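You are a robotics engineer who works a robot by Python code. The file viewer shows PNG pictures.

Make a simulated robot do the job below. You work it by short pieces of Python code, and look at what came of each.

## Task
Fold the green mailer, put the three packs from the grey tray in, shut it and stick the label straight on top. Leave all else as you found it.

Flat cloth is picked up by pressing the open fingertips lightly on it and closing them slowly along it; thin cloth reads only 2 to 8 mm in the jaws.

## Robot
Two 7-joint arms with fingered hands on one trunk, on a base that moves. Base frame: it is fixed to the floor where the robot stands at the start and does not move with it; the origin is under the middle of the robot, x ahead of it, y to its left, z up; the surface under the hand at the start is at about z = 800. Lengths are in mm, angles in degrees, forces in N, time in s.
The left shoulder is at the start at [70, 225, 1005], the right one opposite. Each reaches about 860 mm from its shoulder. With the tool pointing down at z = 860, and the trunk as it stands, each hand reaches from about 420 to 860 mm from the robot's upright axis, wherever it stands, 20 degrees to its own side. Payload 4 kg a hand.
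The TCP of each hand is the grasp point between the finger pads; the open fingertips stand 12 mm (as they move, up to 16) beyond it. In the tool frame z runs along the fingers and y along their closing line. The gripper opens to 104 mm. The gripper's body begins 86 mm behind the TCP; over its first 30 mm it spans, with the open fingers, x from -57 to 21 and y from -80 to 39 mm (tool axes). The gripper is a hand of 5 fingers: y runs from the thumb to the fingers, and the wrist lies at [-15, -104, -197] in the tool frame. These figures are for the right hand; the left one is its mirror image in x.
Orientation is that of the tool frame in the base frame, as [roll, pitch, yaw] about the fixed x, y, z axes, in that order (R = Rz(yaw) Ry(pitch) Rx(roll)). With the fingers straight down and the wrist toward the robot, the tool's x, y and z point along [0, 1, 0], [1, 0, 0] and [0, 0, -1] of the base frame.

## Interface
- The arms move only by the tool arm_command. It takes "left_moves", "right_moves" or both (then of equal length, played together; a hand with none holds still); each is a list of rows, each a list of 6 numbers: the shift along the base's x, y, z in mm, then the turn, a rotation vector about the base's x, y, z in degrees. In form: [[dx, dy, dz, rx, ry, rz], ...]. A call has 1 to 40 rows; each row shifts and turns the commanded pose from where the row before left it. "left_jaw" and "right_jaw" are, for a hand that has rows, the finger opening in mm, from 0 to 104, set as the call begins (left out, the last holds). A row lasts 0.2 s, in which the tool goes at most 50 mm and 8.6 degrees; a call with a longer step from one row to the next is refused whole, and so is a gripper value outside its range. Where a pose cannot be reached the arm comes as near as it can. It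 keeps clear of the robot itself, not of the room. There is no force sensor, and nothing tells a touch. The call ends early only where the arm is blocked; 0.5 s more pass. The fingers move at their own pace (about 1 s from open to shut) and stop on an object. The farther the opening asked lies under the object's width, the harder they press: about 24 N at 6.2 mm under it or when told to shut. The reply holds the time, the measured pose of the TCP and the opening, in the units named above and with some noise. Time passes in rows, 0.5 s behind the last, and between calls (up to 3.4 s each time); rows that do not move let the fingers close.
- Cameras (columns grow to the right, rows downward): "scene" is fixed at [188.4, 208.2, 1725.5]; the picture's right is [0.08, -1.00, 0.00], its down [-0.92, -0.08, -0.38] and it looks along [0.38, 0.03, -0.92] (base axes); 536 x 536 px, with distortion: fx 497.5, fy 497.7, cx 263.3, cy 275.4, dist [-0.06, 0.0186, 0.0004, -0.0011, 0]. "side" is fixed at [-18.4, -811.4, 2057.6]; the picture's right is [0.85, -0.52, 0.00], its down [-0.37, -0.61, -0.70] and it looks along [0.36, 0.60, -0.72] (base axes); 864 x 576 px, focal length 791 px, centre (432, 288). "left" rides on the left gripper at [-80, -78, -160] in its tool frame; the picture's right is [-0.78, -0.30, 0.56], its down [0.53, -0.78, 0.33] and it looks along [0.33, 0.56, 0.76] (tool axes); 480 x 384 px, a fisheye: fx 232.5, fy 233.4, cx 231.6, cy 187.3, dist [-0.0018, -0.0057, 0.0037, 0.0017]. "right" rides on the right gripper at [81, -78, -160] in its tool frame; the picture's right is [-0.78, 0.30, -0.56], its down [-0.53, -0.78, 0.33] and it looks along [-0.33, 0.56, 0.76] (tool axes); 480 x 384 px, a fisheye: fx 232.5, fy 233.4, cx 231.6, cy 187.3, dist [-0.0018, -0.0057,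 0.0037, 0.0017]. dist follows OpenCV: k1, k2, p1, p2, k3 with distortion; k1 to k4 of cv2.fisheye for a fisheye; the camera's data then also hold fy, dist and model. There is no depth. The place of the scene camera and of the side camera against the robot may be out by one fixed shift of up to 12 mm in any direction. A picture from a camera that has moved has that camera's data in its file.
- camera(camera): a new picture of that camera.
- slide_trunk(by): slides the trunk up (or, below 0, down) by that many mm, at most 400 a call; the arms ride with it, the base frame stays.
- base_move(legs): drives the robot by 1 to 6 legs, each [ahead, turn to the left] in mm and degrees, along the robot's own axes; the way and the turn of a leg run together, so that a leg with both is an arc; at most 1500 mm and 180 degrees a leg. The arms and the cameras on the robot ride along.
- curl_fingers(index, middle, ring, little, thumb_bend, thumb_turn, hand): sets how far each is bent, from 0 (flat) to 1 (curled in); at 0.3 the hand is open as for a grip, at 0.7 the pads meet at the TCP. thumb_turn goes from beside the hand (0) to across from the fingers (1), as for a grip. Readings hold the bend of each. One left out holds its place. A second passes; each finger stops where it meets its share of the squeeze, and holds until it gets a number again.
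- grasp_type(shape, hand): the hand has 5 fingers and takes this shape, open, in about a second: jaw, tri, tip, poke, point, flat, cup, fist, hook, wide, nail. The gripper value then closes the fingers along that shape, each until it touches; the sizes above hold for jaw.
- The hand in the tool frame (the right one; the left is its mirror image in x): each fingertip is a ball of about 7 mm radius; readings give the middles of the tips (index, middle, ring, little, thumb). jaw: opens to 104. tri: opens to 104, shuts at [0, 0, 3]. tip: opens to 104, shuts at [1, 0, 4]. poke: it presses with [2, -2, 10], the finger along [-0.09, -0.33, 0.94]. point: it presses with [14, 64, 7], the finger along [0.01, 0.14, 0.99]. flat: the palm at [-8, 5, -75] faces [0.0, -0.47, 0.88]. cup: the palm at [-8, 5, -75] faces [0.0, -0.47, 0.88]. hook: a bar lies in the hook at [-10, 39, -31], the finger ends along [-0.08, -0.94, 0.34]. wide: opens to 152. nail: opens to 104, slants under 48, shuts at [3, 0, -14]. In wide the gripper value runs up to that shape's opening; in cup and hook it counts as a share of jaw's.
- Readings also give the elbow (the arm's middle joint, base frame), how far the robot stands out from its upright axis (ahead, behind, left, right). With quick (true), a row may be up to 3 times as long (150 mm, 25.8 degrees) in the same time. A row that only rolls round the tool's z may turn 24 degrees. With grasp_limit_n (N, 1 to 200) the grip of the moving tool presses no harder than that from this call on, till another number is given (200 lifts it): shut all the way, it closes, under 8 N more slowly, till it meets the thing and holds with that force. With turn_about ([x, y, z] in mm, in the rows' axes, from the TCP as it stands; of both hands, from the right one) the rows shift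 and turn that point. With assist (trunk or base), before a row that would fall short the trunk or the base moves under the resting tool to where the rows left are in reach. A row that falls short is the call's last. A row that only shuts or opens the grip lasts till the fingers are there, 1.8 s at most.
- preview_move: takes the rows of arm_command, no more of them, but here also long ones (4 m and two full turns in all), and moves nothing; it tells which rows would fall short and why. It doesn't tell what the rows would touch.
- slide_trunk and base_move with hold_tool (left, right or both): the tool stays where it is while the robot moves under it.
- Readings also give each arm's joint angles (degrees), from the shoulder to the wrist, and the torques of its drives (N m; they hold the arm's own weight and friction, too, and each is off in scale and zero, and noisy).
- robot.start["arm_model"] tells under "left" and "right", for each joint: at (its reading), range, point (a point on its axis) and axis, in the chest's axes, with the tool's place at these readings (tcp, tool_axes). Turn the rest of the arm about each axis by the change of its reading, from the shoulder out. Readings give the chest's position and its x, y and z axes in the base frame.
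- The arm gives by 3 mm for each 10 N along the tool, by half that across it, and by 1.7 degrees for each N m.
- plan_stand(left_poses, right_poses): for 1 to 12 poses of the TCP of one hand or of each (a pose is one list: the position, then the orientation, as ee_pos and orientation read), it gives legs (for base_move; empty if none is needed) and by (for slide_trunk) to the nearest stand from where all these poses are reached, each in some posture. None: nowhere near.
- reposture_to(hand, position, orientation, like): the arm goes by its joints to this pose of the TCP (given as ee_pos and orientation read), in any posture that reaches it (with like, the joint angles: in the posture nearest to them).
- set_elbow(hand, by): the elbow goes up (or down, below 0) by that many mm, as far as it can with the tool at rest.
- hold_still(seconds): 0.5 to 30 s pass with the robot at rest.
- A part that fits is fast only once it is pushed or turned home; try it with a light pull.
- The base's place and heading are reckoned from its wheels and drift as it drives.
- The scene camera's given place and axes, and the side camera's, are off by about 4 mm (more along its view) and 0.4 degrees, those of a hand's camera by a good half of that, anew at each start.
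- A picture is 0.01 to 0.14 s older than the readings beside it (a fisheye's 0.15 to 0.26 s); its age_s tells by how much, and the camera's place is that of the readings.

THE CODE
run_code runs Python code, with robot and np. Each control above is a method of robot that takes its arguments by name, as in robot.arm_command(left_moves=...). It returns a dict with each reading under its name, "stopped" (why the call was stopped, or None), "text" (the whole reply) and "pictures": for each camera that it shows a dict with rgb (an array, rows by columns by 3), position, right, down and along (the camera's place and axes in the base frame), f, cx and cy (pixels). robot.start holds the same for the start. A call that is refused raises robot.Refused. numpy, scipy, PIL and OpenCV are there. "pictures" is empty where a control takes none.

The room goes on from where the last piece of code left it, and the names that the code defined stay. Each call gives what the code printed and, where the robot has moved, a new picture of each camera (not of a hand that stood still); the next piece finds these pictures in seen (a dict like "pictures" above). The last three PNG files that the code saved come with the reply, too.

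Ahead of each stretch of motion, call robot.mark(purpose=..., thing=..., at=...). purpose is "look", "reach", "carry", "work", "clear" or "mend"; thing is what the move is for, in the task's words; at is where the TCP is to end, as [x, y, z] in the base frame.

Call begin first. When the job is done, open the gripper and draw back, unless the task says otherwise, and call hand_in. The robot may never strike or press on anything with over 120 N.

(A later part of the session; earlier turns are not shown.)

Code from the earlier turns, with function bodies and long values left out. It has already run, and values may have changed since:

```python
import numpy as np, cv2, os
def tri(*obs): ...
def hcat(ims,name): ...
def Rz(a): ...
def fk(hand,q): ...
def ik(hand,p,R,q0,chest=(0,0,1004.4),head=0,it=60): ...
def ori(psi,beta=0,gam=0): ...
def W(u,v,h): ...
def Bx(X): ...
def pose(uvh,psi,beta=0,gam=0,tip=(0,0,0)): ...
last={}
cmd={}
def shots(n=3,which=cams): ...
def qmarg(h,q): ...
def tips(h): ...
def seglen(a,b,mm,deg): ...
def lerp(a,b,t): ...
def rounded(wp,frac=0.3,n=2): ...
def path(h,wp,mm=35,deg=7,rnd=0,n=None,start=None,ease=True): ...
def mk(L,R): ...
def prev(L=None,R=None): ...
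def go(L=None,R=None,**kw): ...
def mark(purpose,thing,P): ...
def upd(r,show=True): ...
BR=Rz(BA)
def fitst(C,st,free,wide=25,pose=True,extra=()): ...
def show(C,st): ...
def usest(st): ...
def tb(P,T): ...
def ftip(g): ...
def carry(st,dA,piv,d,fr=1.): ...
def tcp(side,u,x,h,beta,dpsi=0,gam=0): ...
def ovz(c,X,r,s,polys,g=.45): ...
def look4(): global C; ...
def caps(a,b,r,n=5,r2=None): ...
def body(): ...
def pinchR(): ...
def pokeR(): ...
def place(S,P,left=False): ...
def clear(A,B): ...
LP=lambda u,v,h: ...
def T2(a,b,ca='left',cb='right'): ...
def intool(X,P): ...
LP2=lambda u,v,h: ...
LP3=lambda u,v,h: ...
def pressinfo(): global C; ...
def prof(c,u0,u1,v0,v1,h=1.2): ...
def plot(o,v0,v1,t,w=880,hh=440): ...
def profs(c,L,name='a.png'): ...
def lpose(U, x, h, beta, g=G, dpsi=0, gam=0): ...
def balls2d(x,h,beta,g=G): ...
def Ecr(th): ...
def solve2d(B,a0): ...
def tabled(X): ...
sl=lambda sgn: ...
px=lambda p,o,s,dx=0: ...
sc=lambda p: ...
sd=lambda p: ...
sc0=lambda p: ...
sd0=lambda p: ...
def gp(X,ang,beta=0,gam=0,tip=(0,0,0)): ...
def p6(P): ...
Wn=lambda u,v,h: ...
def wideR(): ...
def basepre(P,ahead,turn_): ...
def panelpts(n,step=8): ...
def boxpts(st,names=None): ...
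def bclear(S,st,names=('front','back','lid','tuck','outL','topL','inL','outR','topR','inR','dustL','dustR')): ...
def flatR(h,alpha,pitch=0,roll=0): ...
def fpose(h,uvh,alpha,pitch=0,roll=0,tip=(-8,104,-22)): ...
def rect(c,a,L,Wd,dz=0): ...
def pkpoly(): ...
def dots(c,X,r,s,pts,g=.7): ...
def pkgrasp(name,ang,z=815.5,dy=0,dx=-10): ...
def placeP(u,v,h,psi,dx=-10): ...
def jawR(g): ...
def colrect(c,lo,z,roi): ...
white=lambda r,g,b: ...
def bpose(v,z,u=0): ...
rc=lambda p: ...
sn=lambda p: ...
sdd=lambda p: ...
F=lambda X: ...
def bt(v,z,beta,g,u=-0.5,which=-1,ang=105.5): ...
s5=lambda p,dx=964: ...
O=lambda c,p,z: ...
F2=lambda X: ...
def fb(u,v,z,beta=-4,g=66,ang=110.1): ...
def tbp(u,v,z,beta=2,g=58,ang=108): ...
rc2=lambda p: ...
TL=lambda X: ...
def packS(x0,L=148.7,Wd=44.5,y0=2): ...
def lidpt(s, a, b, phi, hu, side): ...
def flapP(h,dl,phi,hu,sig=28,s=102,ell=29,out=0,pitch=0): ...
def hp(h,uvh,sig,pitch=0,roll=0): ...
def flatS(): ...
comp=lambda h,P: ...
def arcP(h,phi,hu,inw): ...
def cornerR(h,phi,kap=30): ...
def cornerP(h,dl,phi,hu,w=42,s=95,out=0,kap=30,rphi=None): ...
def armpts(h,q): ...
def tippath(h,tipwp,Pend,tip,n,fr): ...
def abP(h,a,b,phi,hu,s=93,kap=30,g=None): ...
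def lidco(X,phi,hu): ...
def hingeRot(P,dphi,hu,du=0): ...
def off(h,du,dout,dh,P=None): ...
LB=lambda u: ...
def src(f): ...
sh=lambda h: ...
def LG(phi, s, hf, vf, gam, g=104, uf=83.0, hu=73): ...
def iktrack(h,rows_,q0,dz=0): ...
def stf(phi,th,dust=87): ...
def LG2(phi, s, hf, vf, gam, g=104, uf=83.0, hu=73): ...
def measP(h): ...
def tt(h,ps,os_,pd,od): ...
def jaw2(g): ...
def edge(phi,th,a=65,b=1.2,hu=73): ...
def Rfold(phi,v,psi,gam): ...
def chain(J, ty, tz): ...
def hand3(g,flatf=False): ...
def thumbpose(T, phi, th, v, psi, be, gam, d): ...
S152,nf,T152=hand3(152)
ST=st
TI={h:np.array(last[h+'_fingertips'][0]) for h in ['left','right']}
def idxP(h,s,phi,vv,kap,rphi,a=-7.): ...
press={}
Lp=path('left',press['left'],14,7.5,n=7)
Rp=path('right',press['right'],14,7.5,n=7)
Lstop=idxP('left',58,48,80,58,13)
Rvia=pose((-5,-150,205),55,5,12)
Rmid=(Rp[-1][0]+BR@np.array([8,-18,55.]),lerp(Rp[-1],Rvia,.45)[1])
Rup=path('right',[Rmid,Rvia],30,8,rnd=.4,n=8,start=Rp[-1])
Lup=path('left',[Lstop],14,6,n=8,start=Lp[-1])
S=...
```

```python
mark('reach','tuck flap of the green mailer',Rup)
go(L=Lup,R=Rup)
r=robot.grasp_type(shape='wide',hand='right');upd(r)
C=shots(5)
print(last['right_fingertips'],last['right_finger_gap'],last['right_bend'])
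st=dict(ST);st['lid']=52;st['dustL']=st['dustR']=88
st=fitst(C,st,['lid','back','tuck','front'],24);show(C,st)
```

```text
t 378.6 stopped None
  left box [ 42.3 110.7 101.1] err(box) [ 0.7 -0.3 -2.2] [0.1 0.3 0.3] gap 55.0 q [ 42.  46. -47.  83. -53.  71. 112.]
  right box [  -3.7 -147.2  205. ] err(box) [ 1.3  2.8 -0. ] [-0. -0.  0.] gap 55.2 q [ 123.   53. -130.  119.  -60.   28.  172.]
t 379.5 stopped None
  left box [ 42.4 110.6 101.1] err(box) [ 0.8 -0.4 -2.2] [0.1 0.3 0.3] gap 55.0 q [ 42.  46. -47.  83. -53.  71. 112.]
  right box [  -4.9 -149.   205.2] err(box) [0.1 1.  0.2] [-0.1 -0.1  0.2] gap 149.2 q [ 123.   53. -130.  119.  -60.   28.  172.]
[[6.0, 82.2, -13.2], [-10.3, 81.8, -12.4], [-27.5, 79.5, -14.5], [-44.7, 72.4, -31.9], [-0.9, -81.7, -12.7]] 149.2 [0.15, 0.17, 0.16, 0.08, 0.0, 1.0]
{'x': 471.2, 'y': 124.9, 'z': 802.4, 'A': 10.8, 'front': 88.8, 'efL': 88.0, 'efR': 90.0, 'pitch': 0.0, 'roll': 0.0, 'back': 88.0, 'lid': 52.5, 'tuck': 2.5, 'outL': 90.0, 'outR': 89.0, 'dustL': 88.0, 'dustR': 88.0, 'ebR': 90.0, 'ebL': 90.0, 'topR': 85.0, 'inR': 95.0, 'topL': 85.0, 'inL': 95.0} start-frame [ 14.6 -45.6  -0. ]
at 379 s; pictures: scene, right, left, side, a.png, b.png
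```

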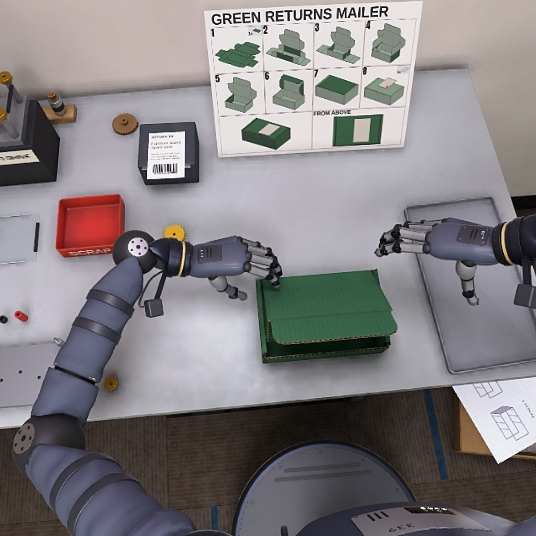

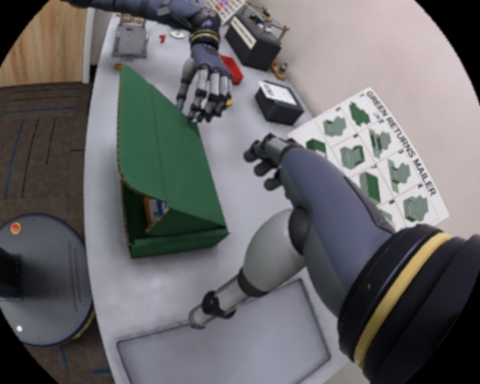

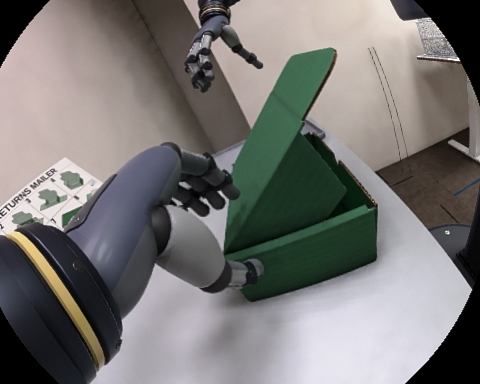

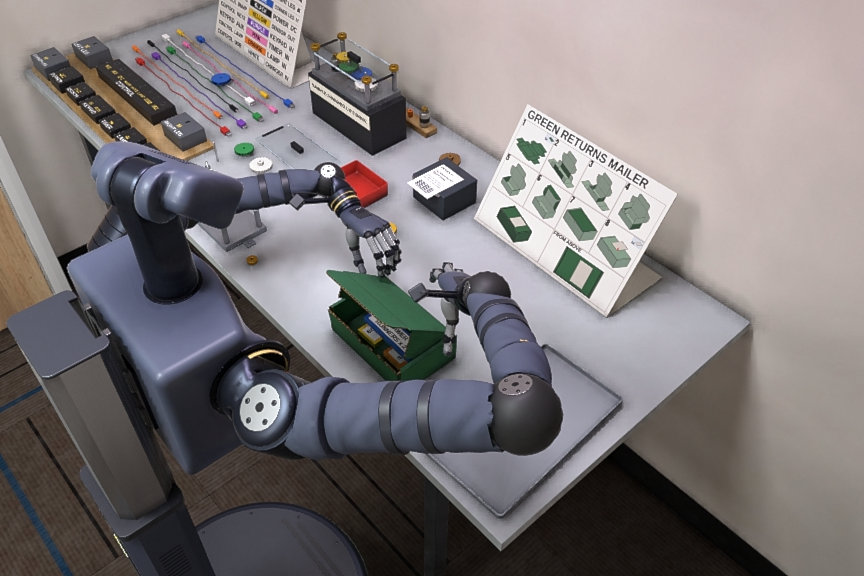

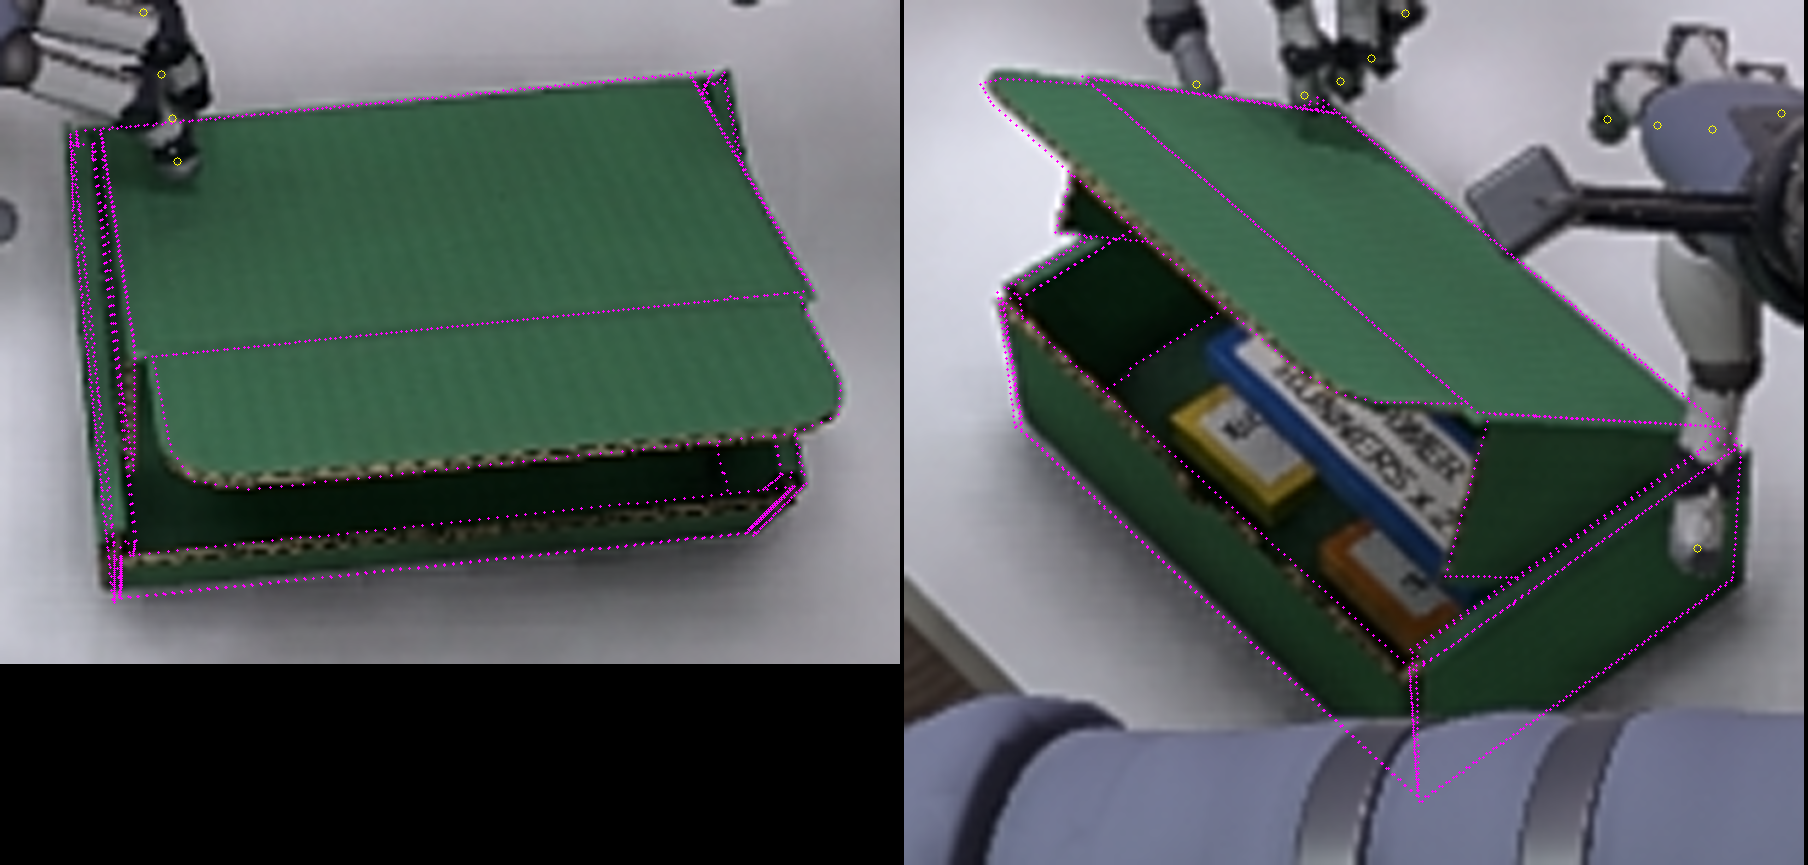

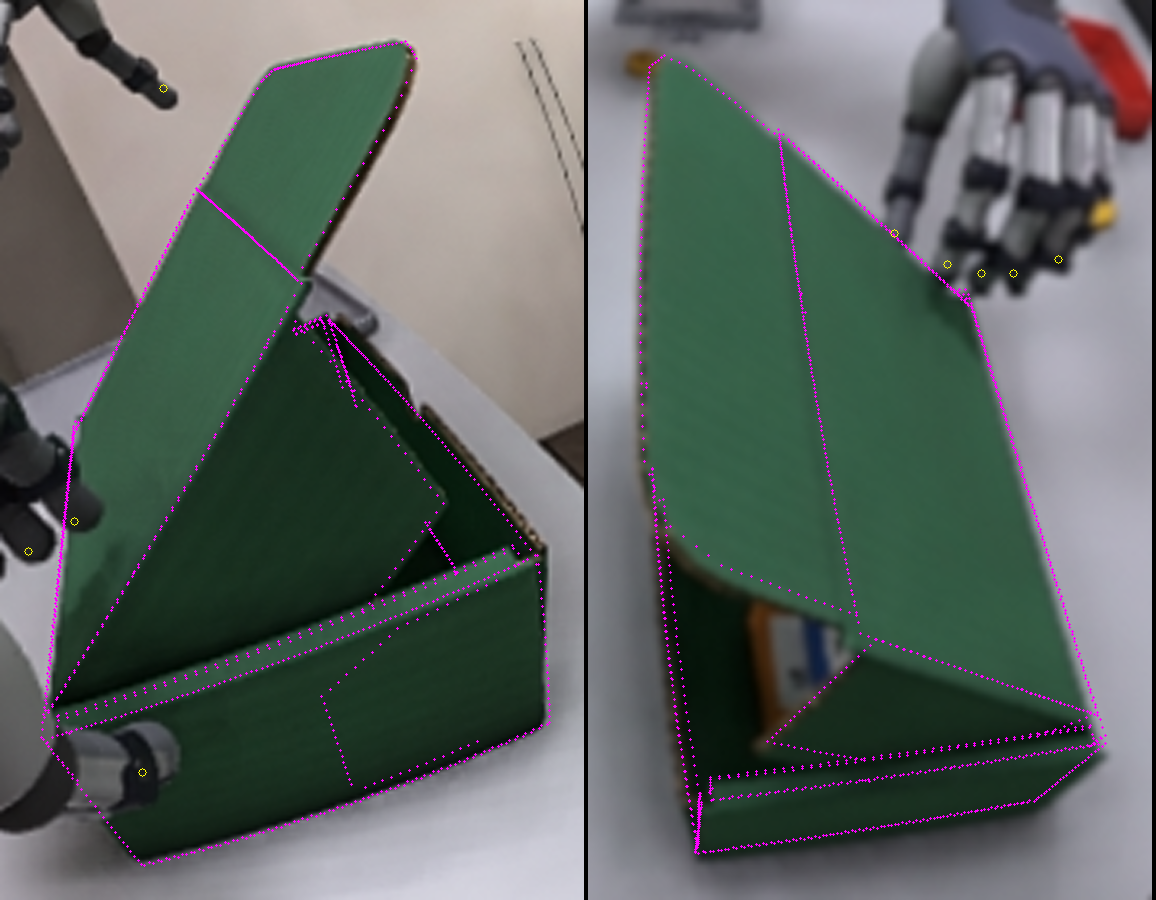

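```python
ST.update(lid=52.5,back=88.3,tuck=1,dustL=88,dustR=88);usest(ST)
p,R=measP('right')
A=[p+R@x for x in T152]
ims=[ovz(C[c],p+R@[0,-60,-55],36,9,[(A+A[::-1],(255,0,0))],0.7) for c in ['scene','side']]
hcat(ims,'p1.png')
ims=[ovz(C['right'],p+R@[0,-60,-55],85,4,[(A+A[::-1],(255,0,0))],0.7),ovz(C['left'],p+R@[0,-20,-55],56,6,[(A+A[::-1],(255,0,0))],0.7)]
hcat(ims,'p2.png')
```

```text
origin 441 244 scale 9
origin 414 290 scale 9
origin 163 215 scale 4
origin 172 -8 scale 6
at 379 s; pictures: p1.png, p2.png
```

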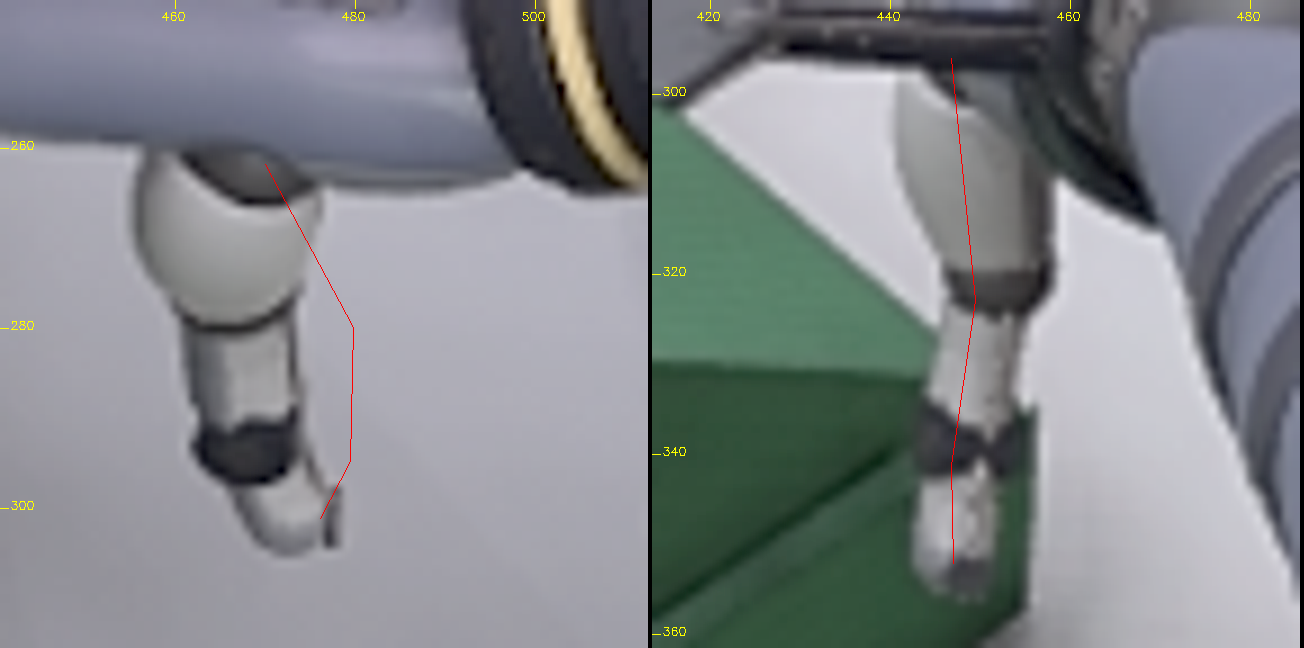

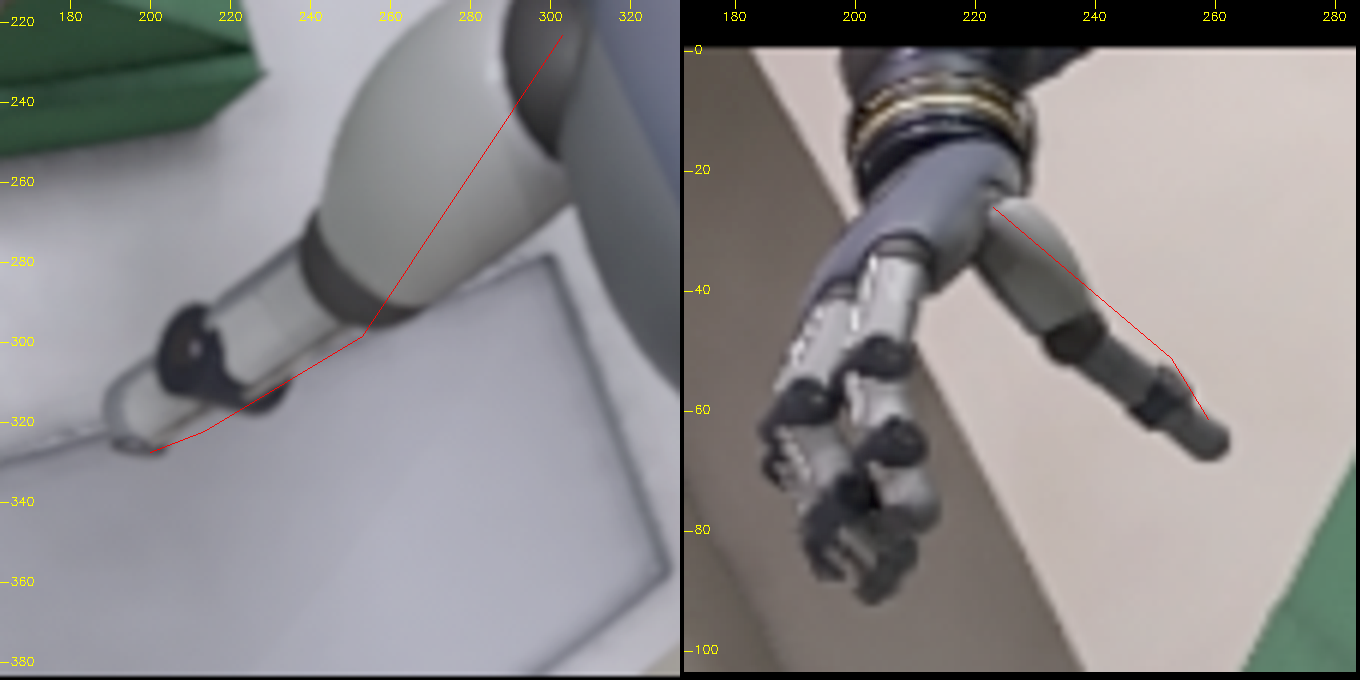

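```python
obs=[((232,275),(997,270),(365,258),(1075,332)),((250,440),(972,440),(215,355),(1162,398)),((292,515),(955,560),(145,412),(1208,438))]
J=[]
for a,b,c,d in obs:
    X,e=tri((C['scene'],px(a,(441,244),9)),(C['side'],px(b,(414,290),9,652)),(C['right'],px(c,(163,215),4)),(C['left'],px(d,(172,-8),6,684)))
    J.append(R.T@(X-p));print(np.round(J[-1],1),e)
J=np.array(J);d=np.diff(J,axis=0);print(np.linalg.norm(d,axis=1),np.degrees(np.arctan2(d[:,1],d[:,2])))
r=robot.hold_still if False else None
print(last['right_fingertips'])
```

```text
[ -2.1 -44.9 -53.3] [array([1.4, 1. ]), array([-1.1,  0.4]), array([ 2.8, -2.4]), array([-0.7,  0.7])]
[ -0.3 -64.3 -24. ] [array([ 0.5, -0.9]), array([-1.9,  0.8]), array([1.4, 0.5]), array([-0.6,  0.3])]
[ -1.2 -78.7  -7.4] [array([-1.3, -0.1]), array([-0.7, -0. ]), array([1.5, 3.2]), array([-0.1, -0.2])]
[35.16 22.02] [-33.45 -41.05]
[[6.0, 82.2, -13.2], [-10.3, 81.8, -12.4], [-27.5, 79.5, -14.5], [-44.7, 72.4, -31.9], [-0.9, -81.7, -12.7]]
at 379 s; pictures: none, as the robot has not moved
```

```python
C2=shots(5)
r=robot.camera(camera='right');print(r['text'][:900])
A=[p+R@x for x in J]+[p+R@np.array(last['right_fingertips'][4])]
ims=[ovz(C2[c],p+R@[0,-60,-55],36,9,[(A+A[::-1],(255,0,0))],0.7) for c in ['scene','side']]
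hcat(ims,'p1.png')
ims=[ovz(C2['right'],p+R@[0,-60,-55],85,4,[(A+A[::-1],(255,0,0))],0.7),ovz(C2['left'],p+R@[0,-20,-55],56,6,[(A+A[::-1],(255,0,0))],0.7)]
hcat(ims,'p2.png')
```

```text
taken
origin 441 244 scale 9
origin 414 290 scale 9
origin 163 215 scale 4
origin 172 -8 scale 6
at 379 s; pictures: p1.png, p2.png
```

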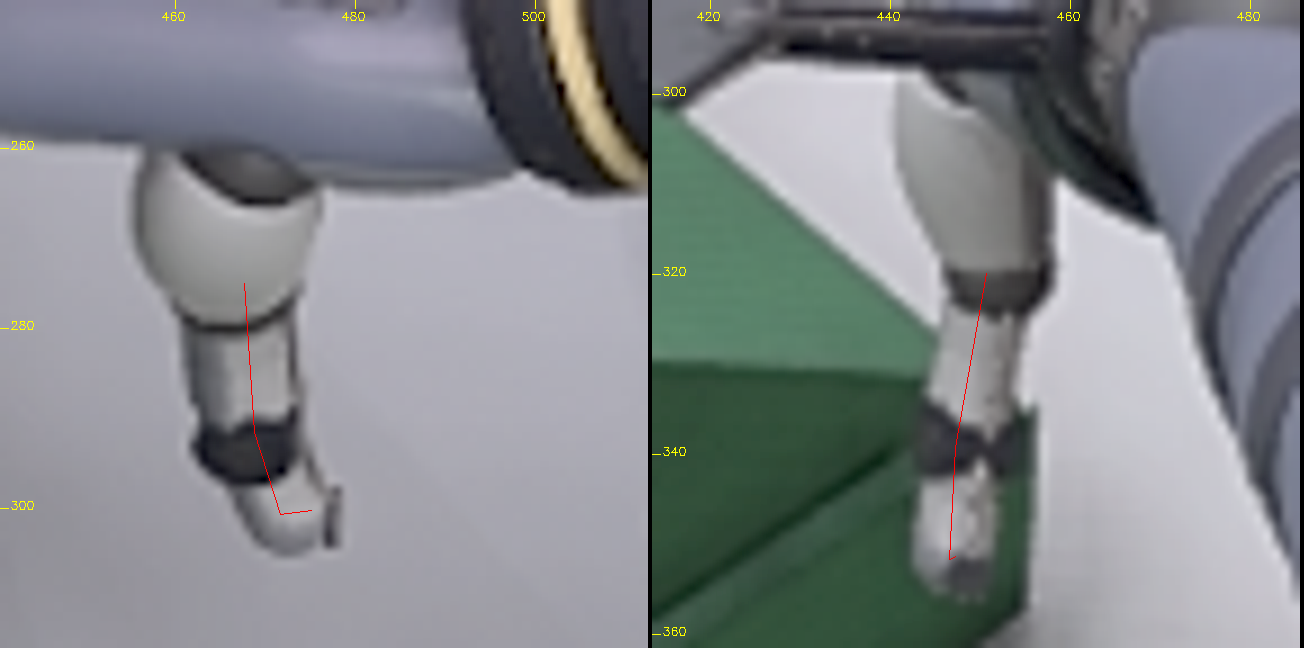

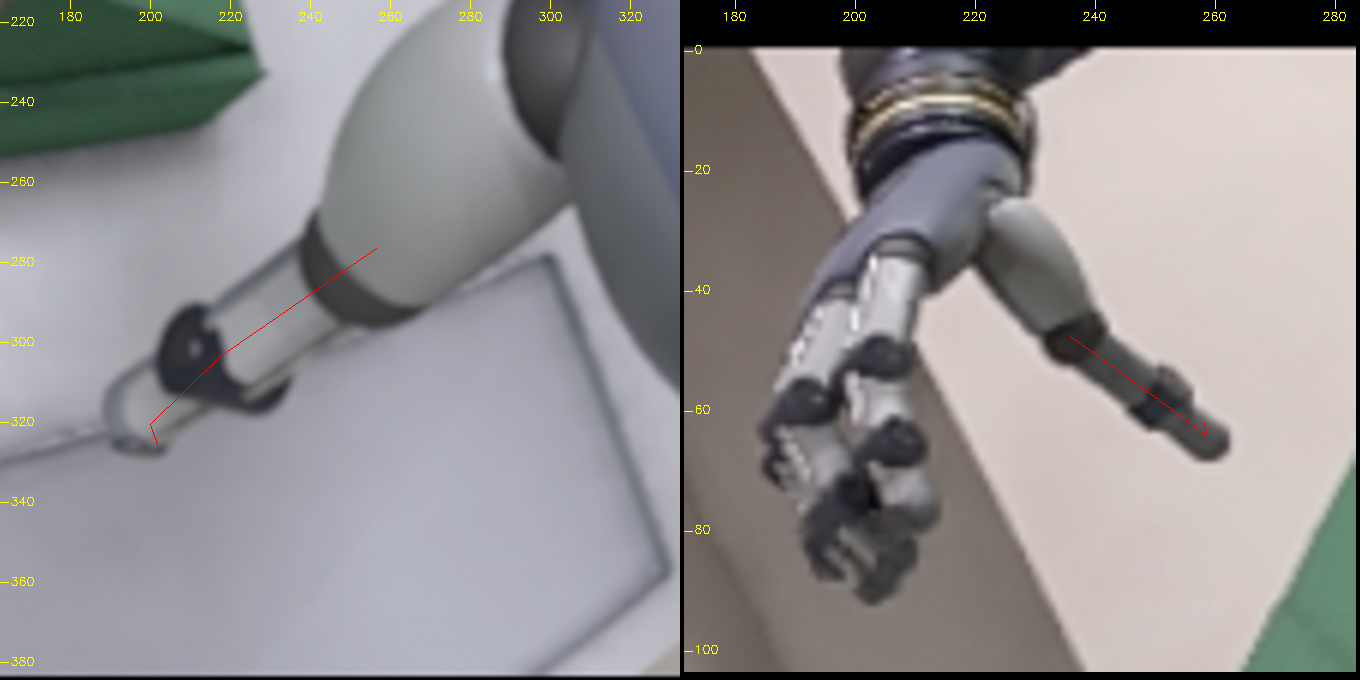

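```python
TW=np.array([(10,-28,-96),(-2,-45,-53),(0,-64.5,-24),(-1,-79.5,-9)],float)
def handW():
    S,nf,_=hand3(152);S=S[:nf];T=TW
    return S+caps(T[0],T[1]*.75+T[0]*.25,16,5,15)+caps(T[1],T[2],10,8,9)+caps(T[2],T[3],9,8,7.5),nf
SW,nf=handW()
def tpose(T,phi,th,v,psi,be,gam,d,du=0):
    R=ori(psi,be,gam);l1=np.linalg.norm(T[3]-T[2]);seg=(T[3],T[2]) if d<l1 else (T[2],T[1]);dd=d if d<l1 else d-l1
    ax=(seg[1]-seg[0])/np.linalg.norm(seg[1]-seg[0]);c=seg[0]+ax*dd
    a=BR.T@R@ax;inc=np.arctan2(a[2],a[0]);n=np.array([np.sin(inc),-np.cos(inc)])
    e=edge(phi,th)-8.7*n
    return (W(e[0]+du,v,e[1])-R@c,R),np.degrees(inc)-90-2
PH=39.5;VT=22;GAM=12
SCH=[(0,-22,27),(10,-16,29),(20,-11,30),(33,-6,30),(45,-2,30),(58,2,28),(70,6,25),(80,10,22)]
WP=[]
TL=np.array([-6,10,3.5])
RL=cmd['left'][1]
LBk=(W(83,20,48)-RL@TL,RL)
SL=place(hand3(5)[0],LBk,True)
print('left',bclear(SL,stf(PH,0),['back']),bclear(SL,stf(PH,0),['lid']),'minh',round((SL[0][:,2]-SL[1]).min()-802))
for th,be,d in SCH:
    P,e=tpose(TW,PH,th,VT,0,be,GAM,d,du=min(5,th/6));WP.append(P);S=place(SW[:nf],P);Sa=place(SW,P)
    E=edge(PH,th);Lel=np.degrees(np.arctan2(71-E[1],73-E[0]))
    print(th,'e',round(e),'line',round(Lel),'fingers',bclear(S,stf(PH,th),['lid','tuck']),'thenar',bclear(place(SW[nf:nf+5],P),stf(PH,th),['lid','tuck']),'left',clear(Sa,SL),'tcp',np.round(Bx(P[0])),'ttip',tb(P,[TW[3]])[0])
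Rpre=(WP[0][0]+BR@np.array([-6,0,16.]),WP[0][1])
Rm=lerp(cmd['right'],Rpre,.55);Rm=(Rm[0]+BR@np.array([-8,0,32.]),Rm[1])
Ra=path('right',[Rm,Rpre],32,7.5,rnd=.4)
for P in Ra: print(np.round(Bx(P[0])),bclear(place(SW,P),stf(PH,0)),end='; ')
Rs=path('right',WP,12,4,start=Rpre,ease=False)
print(len(Ra),len(Rs))
r=prev(None,Ra+Rs)
```

```text
left (0, 'back') (0, 'lid') minh 30
0 e -59 line -40 fingers (22, 'lid') thenar (27, 'tuck') left 39.93590618403222 tcp [-42.  28. 160.] ttip [-113.   25.  198.]
10 e -53 line -37 fingers (23, 'lid') thenar (26, 'tuck') left 41.33201637052879 tcp [-45.  29. 154.] ttip [-119.   26.  185.]
20 e -48 line -34 fingers (24, 'lid') thenar (25, 'tuck') left 41.613980555370915 tcp [-46.  29. 148.] ttip [-122.   26.  171.]
33 e -43 line -29 fingers (23, 'lid') thenar (23, 'tuck') left 40.11363507517443 tcp [-45.  29. 137.] ttip [-123.   26.  154.]
45 e -39 line -26 fingers (20, 'lid') thenar (20, 'tuck') left 38.17259845202413 tcp [-43.  29. 127.] ttip [-122.   26.  139.]
58 e -35 line -22 fingers (21, 'lid') thenar (18, 'tuck') left 33.37791987353 tcp [-37.  29. 118.] ttip [-117.   26.  124.]
70 e -31 line -19 fingers (18, 'lid') thenar (14, 'tuck') left 27.214155452705867 tcp [-29.  28. 112.] ttip [-109.   25.  112.]
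80 e -27 line -17 fingers (17, 'lid') thenar (12, 'tuck') left 21.977267642059445 tcp [-20.  27. 110.] ttip [-100.   24.  104.]
[  -8. -140.  207.] (90, 'lid'); [ -15. -120.  210.] (78, 'tuck'); [ -21. -100.  212.] (59, 'tuck'); [-26. -81. 212.] (40, 'tuck'); [-32. -61. 210.] (29, 'tuck'); [-36. -41. 207.] (27, 'tuck'); [-41. -21. 201.] (28, 'tuck'); [-44.  -1. 193.] (25, 'tuck'); [-47.  18. 182.] (18, 'tuck'); [-48.  28. 176.] (15, 'tuck'); 10 10
PREVIEW: right hand would fall short: row 2, 3, 4, 5, 6, 7, 8, 9, 10, 13, 14, 15, 16, 17, 18, 19, 20 (row 2: joint 3, 7 at its end (1 is at the shoulder); short by 10.0 mm and 3.0 degrees; another posture of the arm reaches the last pose; with assist the robot looks for a place from which the rows are in reach)
right fingertips at the last pose, as now bent (base frame): [[524.0, 167.0, 940.0], [527.0, 150.0, 937.0], [529.0, 134.0, 934.0], [523.0, 112.0, 946.0], [366.0, 131.0, 910.0]]
at 379 s; pictures: scene, side
```

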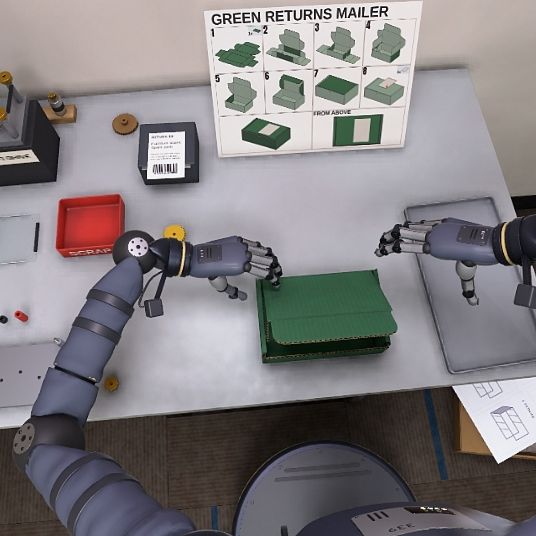

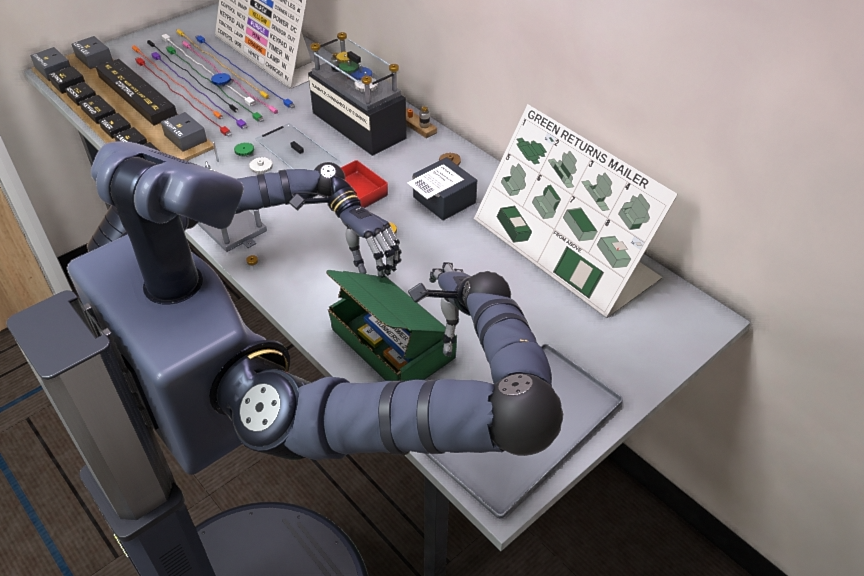

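```python
qR0=np.array(last['right_joint angles']);ch=np.array(last['chest position']);hd=last['robot x, y, heading'][2]
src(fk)
q=np.array([67,21,-93,122,18,-83,108.])
back=[]
for P in (Rs[::-1]+[Rpre]):
    q,ep,er,_=ik('right',P[0],P[1],q,ch,hd,40);back.append(q.copy());print(np.round(q),round(ep),round(er),qmarg('right',q))
qT=q
def fkw(h,q):
    pp,RR,_,_=fk(h,q);return (Rz(hd)@pp+ch,Rz(hd)@RR)
print('fk err now',np.round(fkw('right',qR0)[0]-cmd['right'][0],1))
for t in np.linspace(0,1,11):
    P=fkw('right',qR0+(qT-qR0)*t);print(round(t,1),np.round(Bx(P[0])),bclear(place(SW,P),stf(PH,0)),np.round(BR.T@P[1][:,1],2),np.round(BR.T@P[1][:,2],2))
```

```text
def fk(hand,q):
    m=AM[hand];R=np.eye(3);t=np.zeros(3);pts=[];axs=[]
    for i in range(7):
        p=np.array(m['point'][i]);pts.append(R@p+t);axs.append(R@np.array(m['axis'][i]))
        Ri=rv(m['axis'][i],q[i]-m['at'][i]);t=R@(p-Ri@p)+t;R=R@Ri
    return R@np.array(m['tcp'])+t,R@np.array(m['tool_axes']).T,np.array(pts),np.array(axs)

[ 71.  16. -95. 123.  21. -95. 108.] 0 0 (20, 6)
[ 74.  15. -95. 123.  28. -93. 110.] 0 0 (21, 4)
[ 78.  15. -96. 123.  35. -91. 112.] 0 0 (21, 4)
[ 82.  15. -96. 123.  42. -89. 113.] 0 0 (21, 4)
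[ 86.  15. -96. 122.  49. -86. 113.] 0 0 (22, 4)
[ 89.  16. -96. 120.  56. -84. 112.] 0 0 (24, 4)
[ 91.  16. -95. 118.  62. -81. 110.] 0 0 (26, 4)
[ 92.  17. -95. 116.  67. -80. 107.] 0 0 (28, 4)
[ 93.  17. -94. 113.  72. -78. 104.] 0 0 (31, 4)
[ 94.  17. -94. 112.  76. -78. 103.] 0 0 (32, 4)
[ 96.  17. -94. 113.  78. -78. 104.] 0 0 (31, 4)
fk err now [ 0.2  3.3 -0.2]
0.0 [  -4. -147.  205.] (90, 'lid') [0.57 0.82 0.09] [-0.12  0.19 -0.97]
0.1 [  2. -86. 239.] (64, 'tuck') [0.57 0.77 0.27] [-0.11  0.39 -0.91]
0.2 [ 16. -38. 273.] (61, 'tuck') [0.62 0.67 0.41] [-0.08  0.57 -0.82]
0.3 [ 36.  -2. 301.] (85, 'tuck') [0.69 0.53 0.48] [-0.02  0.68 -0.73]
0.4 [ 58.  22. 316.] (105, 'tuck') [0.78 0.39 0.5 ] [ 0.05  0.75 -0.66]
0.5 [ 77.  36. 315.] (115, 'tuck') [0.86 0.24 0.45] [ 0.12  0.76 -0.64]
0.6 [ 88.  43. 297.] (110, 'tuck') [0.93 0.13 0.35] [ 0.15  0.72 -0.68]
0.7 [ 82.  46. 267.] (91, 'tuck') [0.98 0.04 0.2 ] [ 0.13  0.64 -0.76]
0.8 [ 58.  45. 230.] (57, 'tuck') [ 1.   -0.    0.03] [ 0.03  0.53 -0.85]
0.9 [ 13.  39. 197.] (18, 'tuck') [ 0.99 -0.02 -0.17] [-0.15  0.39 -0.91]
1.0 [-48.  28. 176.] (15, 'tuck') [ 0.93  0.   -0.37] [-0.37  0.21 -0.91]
at 379 s; pictures: none, as the robot has not moved
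```

```python
def mkR(GAM,mid,VT=22):
    WP=[tpose(TW,PH,th,VT,0,be,GAM,d,du=min(5,th/6))[0] for th,be,d in SCH]
    Rpre=(WP[0][0]+BR@np.array([-4,0,16.]),WP[0][1])
    Ra=path('right',mid+[Rpre],32,7.5,rnd=.4)
    return Ra,path('right',WP,12,4,start=Rpre,ease=False),WP
for G in [12,22]:
  for mid in [[pose((-5,-50,235),25,10,38)],[pose((10,-40,240),20,5,40)],[pose((10,-70,235),35,12,32),pose((5,10,225),5,-3,34)],[pose((20,-50,250),35,20,36),pose((25,25,225),0,0,34)]]:
    Ra,Rs,WP=mkR(G,mid)
    r=robot.preview_move(**mk(None,Ra+Rs))
    print(G,len(Ra),min(bclear(place(SW,P),stf(PH,0))[0] for P in Ra),r['text'].split('\n')[0][:200])
```

```text
12 11 13 right hand would fall short: row 5 (row 5: joint 3, 7 at its end (1 is at the shoulder); short by 20.0 mm and 7.0 degrees; another posture of the arm reaches the last pose; with assist the robot looks
12 11 14 right hand would fall short: row 5, 6, 7, 8, 9, 10, 11 (row 5: joint 3, 7 at its end (1 is at the shoulder); short by 9.0 mm and 4.0 degrees; another posture of the arm reaches the last pose; with ass
12 12 14 every row is in reach
12 14 14 every row is in reach
22 11 12 every row is in reach
22 11 14 right hand would fall short: row 6 (row 6: joint 3, 7 at its end (1 is at the shoulder); short by 19.0 mm and 7.0 degrees; another posture of the arm reaches the last pose; with assist the robot looks
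22 12 14 every row is in reach
22 13 13 every row is in reach
at 379 s; pictures: scene, side
```

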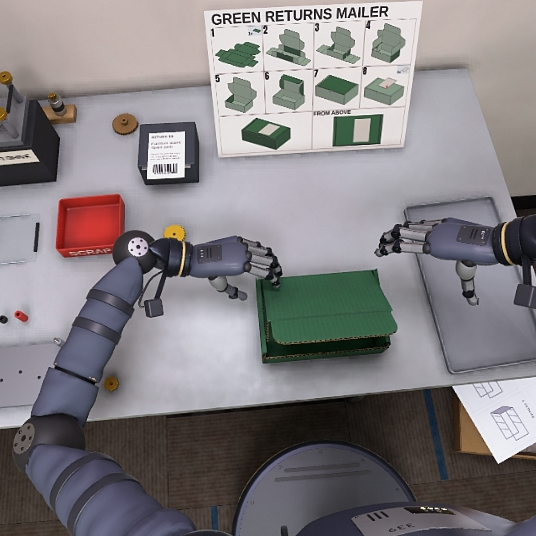

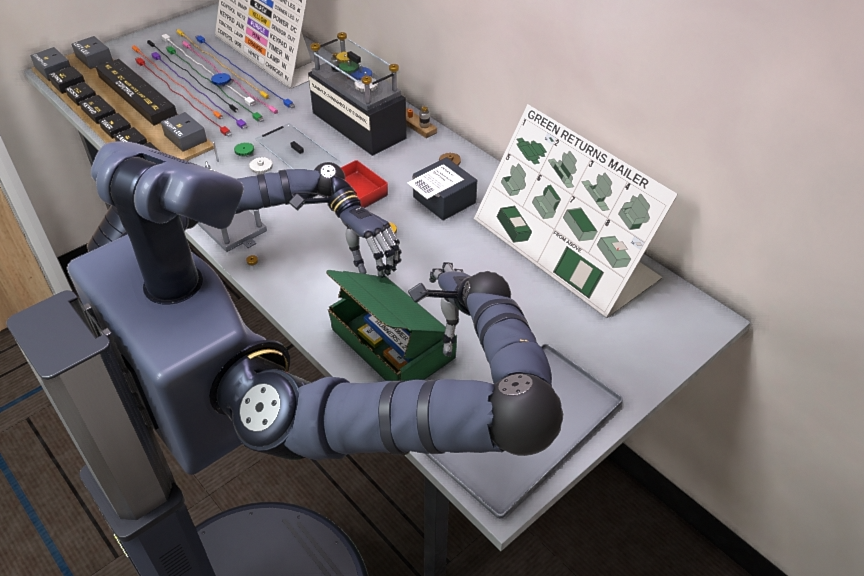

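```python
GAM=20
Ra,Rs,WP=mkR(GAM,[pose((10,-70,235),35,12,32),pose((5,10,225),5,-3,34)])
print([(th,bclear(place(SW[:nf],P),stf(PH,th),['lid','tuck'])[0],round(clear(place(SW,P),SL))) for (th,_,_),P in zip(SCH,WP)])
Rs1=path('right',WP[:5],13,4,start=Ra[-1],ease=False)
Lm1=(W(92,52,104)-RL@TL,RL);Lm2=(W(92,24,56)-RL@TL,RL)
La=path('left',[Lm1,Lm2,LBk],16,7,rnd=.4,n=len(Ra))
for i,(P,Q) in enumerate(zip(La,Ra)):
    g=max(5,55-20*(i+1));S=place(hand3(g)[0],P,True)
    print(tb(P,[TL])[0],bclear(S,stf(PH,0)),round((S[0][:,2]-S[1]).min()-802),round(clear(S,place(SW,Q))),end='; ')
print(len(Ra),len(Rs1))
r=prev(La,Ra+Rs1)
```

```text
[(0, 19, 39), (10, 21, 41), (20, 21, 41), (33, 20, 40), (45, 18, 38), (58, 14, 33), (70, 11, 27), (80, 10, 22)]
[ 41.  97. 107.] (6, 'lid') 81 157; [ 50.  89. 106.] (1, 'lid') 85 148; [ 59.  81. 106.] (3, 'lid') 87 138; [ 67.  73. 103.] (6, 'lid') 85 126; [ 75.  65. 100.] (9, 'lid') 82 113; [81. 56. 95.] (8, 'back') 77 100; [87. 48. 89.] (10, 'back') 71 85; [92. 39. 82.] (13, 'back') 64 71; [91. 33. 72.] (9, 'back') 54 60; [90. 28. 62.] (7, 'back') 43 52; [87. 22. 52.] (4, 'back') 33 50; [83. 20. 48.] (0, 'back') 30 49; 12 7
PREVIEW: right hand would fall short: row 11 (row 11: joint 3 at its end (1 is at the shoulder); short by 16.0 mm and 5.0 degrees; another posture of the arm reaches the last pose; with assist the robot looks for a place from which the rows are in reach)
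left fingertips at the last pose, as now bent (base frame): [[557.0, 140.0, 861.0], [574.0, 142.0, 858.0], [589.0, 147.0, 858.0], [606.0, 155.0, 865.0], [544.0, 199.0, 824.0]]
right fingertips at the last pose, as now bent (base frame): [[505.0, 167.0, 943.0], [508.0, 151.0, 937.0], [509.0, 135.0, 932.0], [506.0, 112.0, 943.0], [345.0, 131.0, 946.0]]
at 379 s; pictures: scene, side
```

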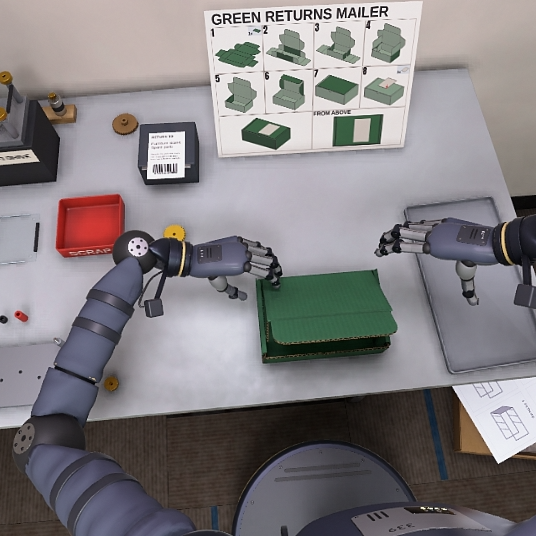

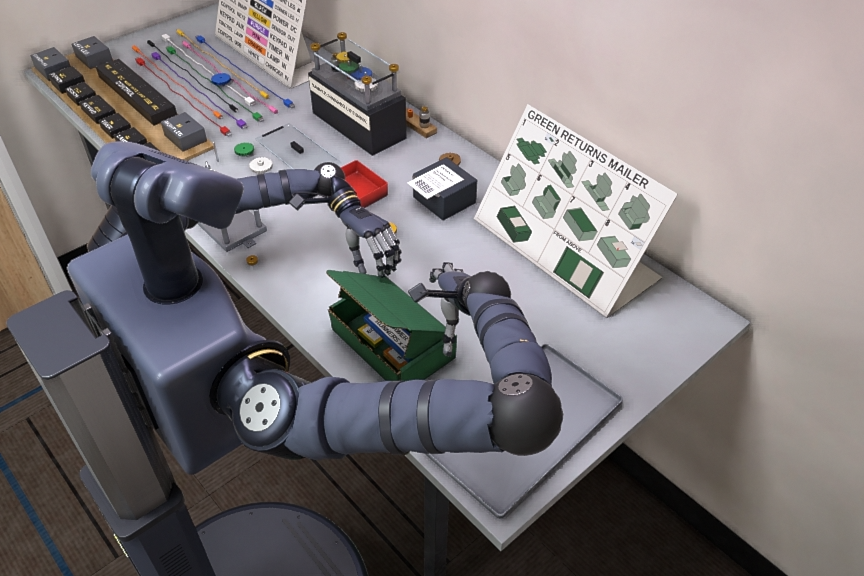

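```python
def ok(rows_): 
    t=robot.preview_move(**mk(None,rows_))['text'];return 'short' not in t,t.split('\n')[0][:70]
cands={'a':[pose((10,-70,235),35,12,32),pose((5,10,225),5,-3,34)],
 'b':[pose((20,-50,250),35,20,36),pose((25,25,225),0,0,34)],
 'c':[pose((-5,-50,235),25,14,42)],
 'd':[pose((5,-50,240),28,20,42),pose((0,20,215),2,-4,40)],
 'e':[pose((5,-70,235),35,22,36),pose((0,0,225),5,5,42)],
 'f':[pose((0,-80,225),35,18,30),pose((-5,-5,220),5,8,34)],
 'g':[pose((0,-80,225),25,18,30),pose((-10,0,215),0,5,28)]}
for k,mid in cands.items():
    res=[]
    for G in [16,18,20,22,25]:
        Ra,Rs,WP=mkR(G,mid);res.append(ok(Ra+Rs)[0])
    print(k,len(Ra),res,min(bclear(place(SW,P),stf(PH,0))[0] for P in Ra))
```

```text
a 12 [True, True, False, True, True] 14
b 13 [True, True, True, True, True] 14
c 12 [True, True, False, False, False] 9
d 13 [True, True, True, True, True] 13
e 13 [True, True, True, True, True] 10
f 13 [True, True, True, True, True] 3
g 13 [False, False, False, False, False] 2
at 379 s; pictures: scene, side
```

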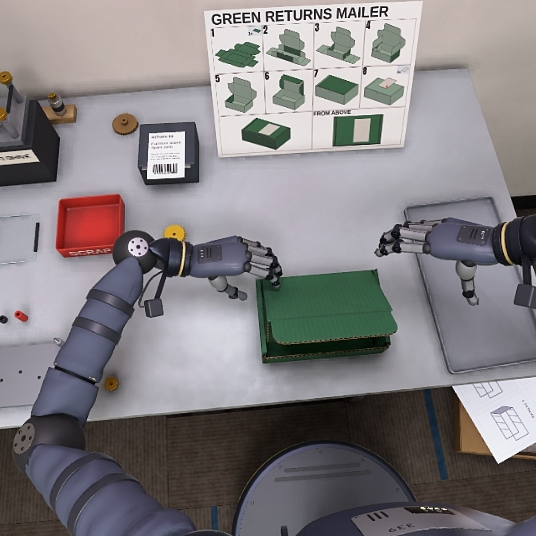

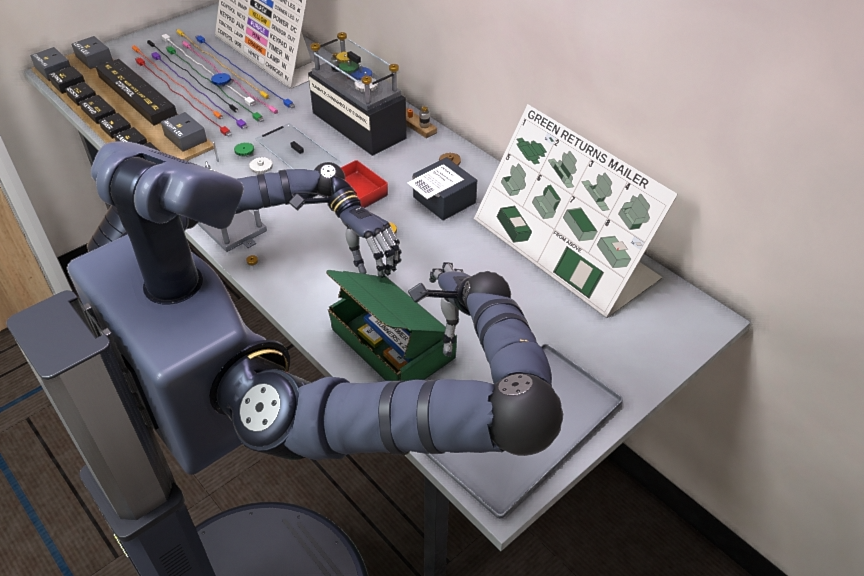

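```python
GAM=18
Ra,Rs,WP=mkR(GAM,cands['b'])
Lm0=(W(66,82,114)-RL@TL,RL);Lm1=(W(95,50,104)-RL@TL,RL);Lm2=(W(92,24,56)-RL@TL,RL)
La=path('left',[Lm0,Lm1,Lm2,LBk],16,7,rnd=.4,n=len(Ra))
print([bclear(place(hand3(max(5,55-20*(i+1)))[0],P,True),stf(PH,0))[0] for i,P in enumerate(La)])
r=prev(La,Ra)
if 'short' not in r['text']:
    mark('reach','tuck flap of the green mailer (left hand steadies the back wall)',Ra)
    go(L=La,R=Ra,left_jaw=5)
    print(last['right_fingertips']);print([np.round(Bx(x)) for x in tips('left')])
```

```text
[8, 5, 7, 13, 18, 18, 15, 14, 14, 10, 7, 4, 0]
PREVIEW: every row is in reach
left fingertips at the last pose, as now bent (base frame): [[557.0, 140.0, 861.0], [573.0, 142.0, 858.0], [589.0, 147.0, 858.0], [606.0, 155.0, 865.0], [543.0, 199.0, 824.0]]
right fingertips at the last pose, as now bent (base frame): [[501.0, 165.0, 962.0], [502.0, 149.0, 957.0], [502.0, 132.0, 954.0], [504.0, 110.0, 968.0], [352.0, 131.0, 1022.0]]
t 384.1 stopped None
  left box [87.  31.3 43.1] err(box) [-1.4  0.9 -1.3] [0.1 0.3 0.3] gap 5.9 q [ 46.  30. -52.  66. -58.  69. 107.]
  right box [-44.8  32.7 177.3] err(box) [1.2 1.5 0.2] [ 0.1  0.3 -0.3] gap 152.1 q [ 136.   -0. -136.  114.  107.  -25.  105.]
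[[6.6, 83.9, -14.7], [-11.2, 82.5, -13.9], [-28.2, 84.4, -17.1], [-45.8, 77.7, -37.8], [0.7, -83.3, -14.5]]
[array([81., 22., 46.]), array([98., 21., 43.]), array([115.,  23.,  41.]), array([133.,  27.,  50.]), array([85., 39., 35.])]
at 384 s; pictures: scene, right, left, side
```

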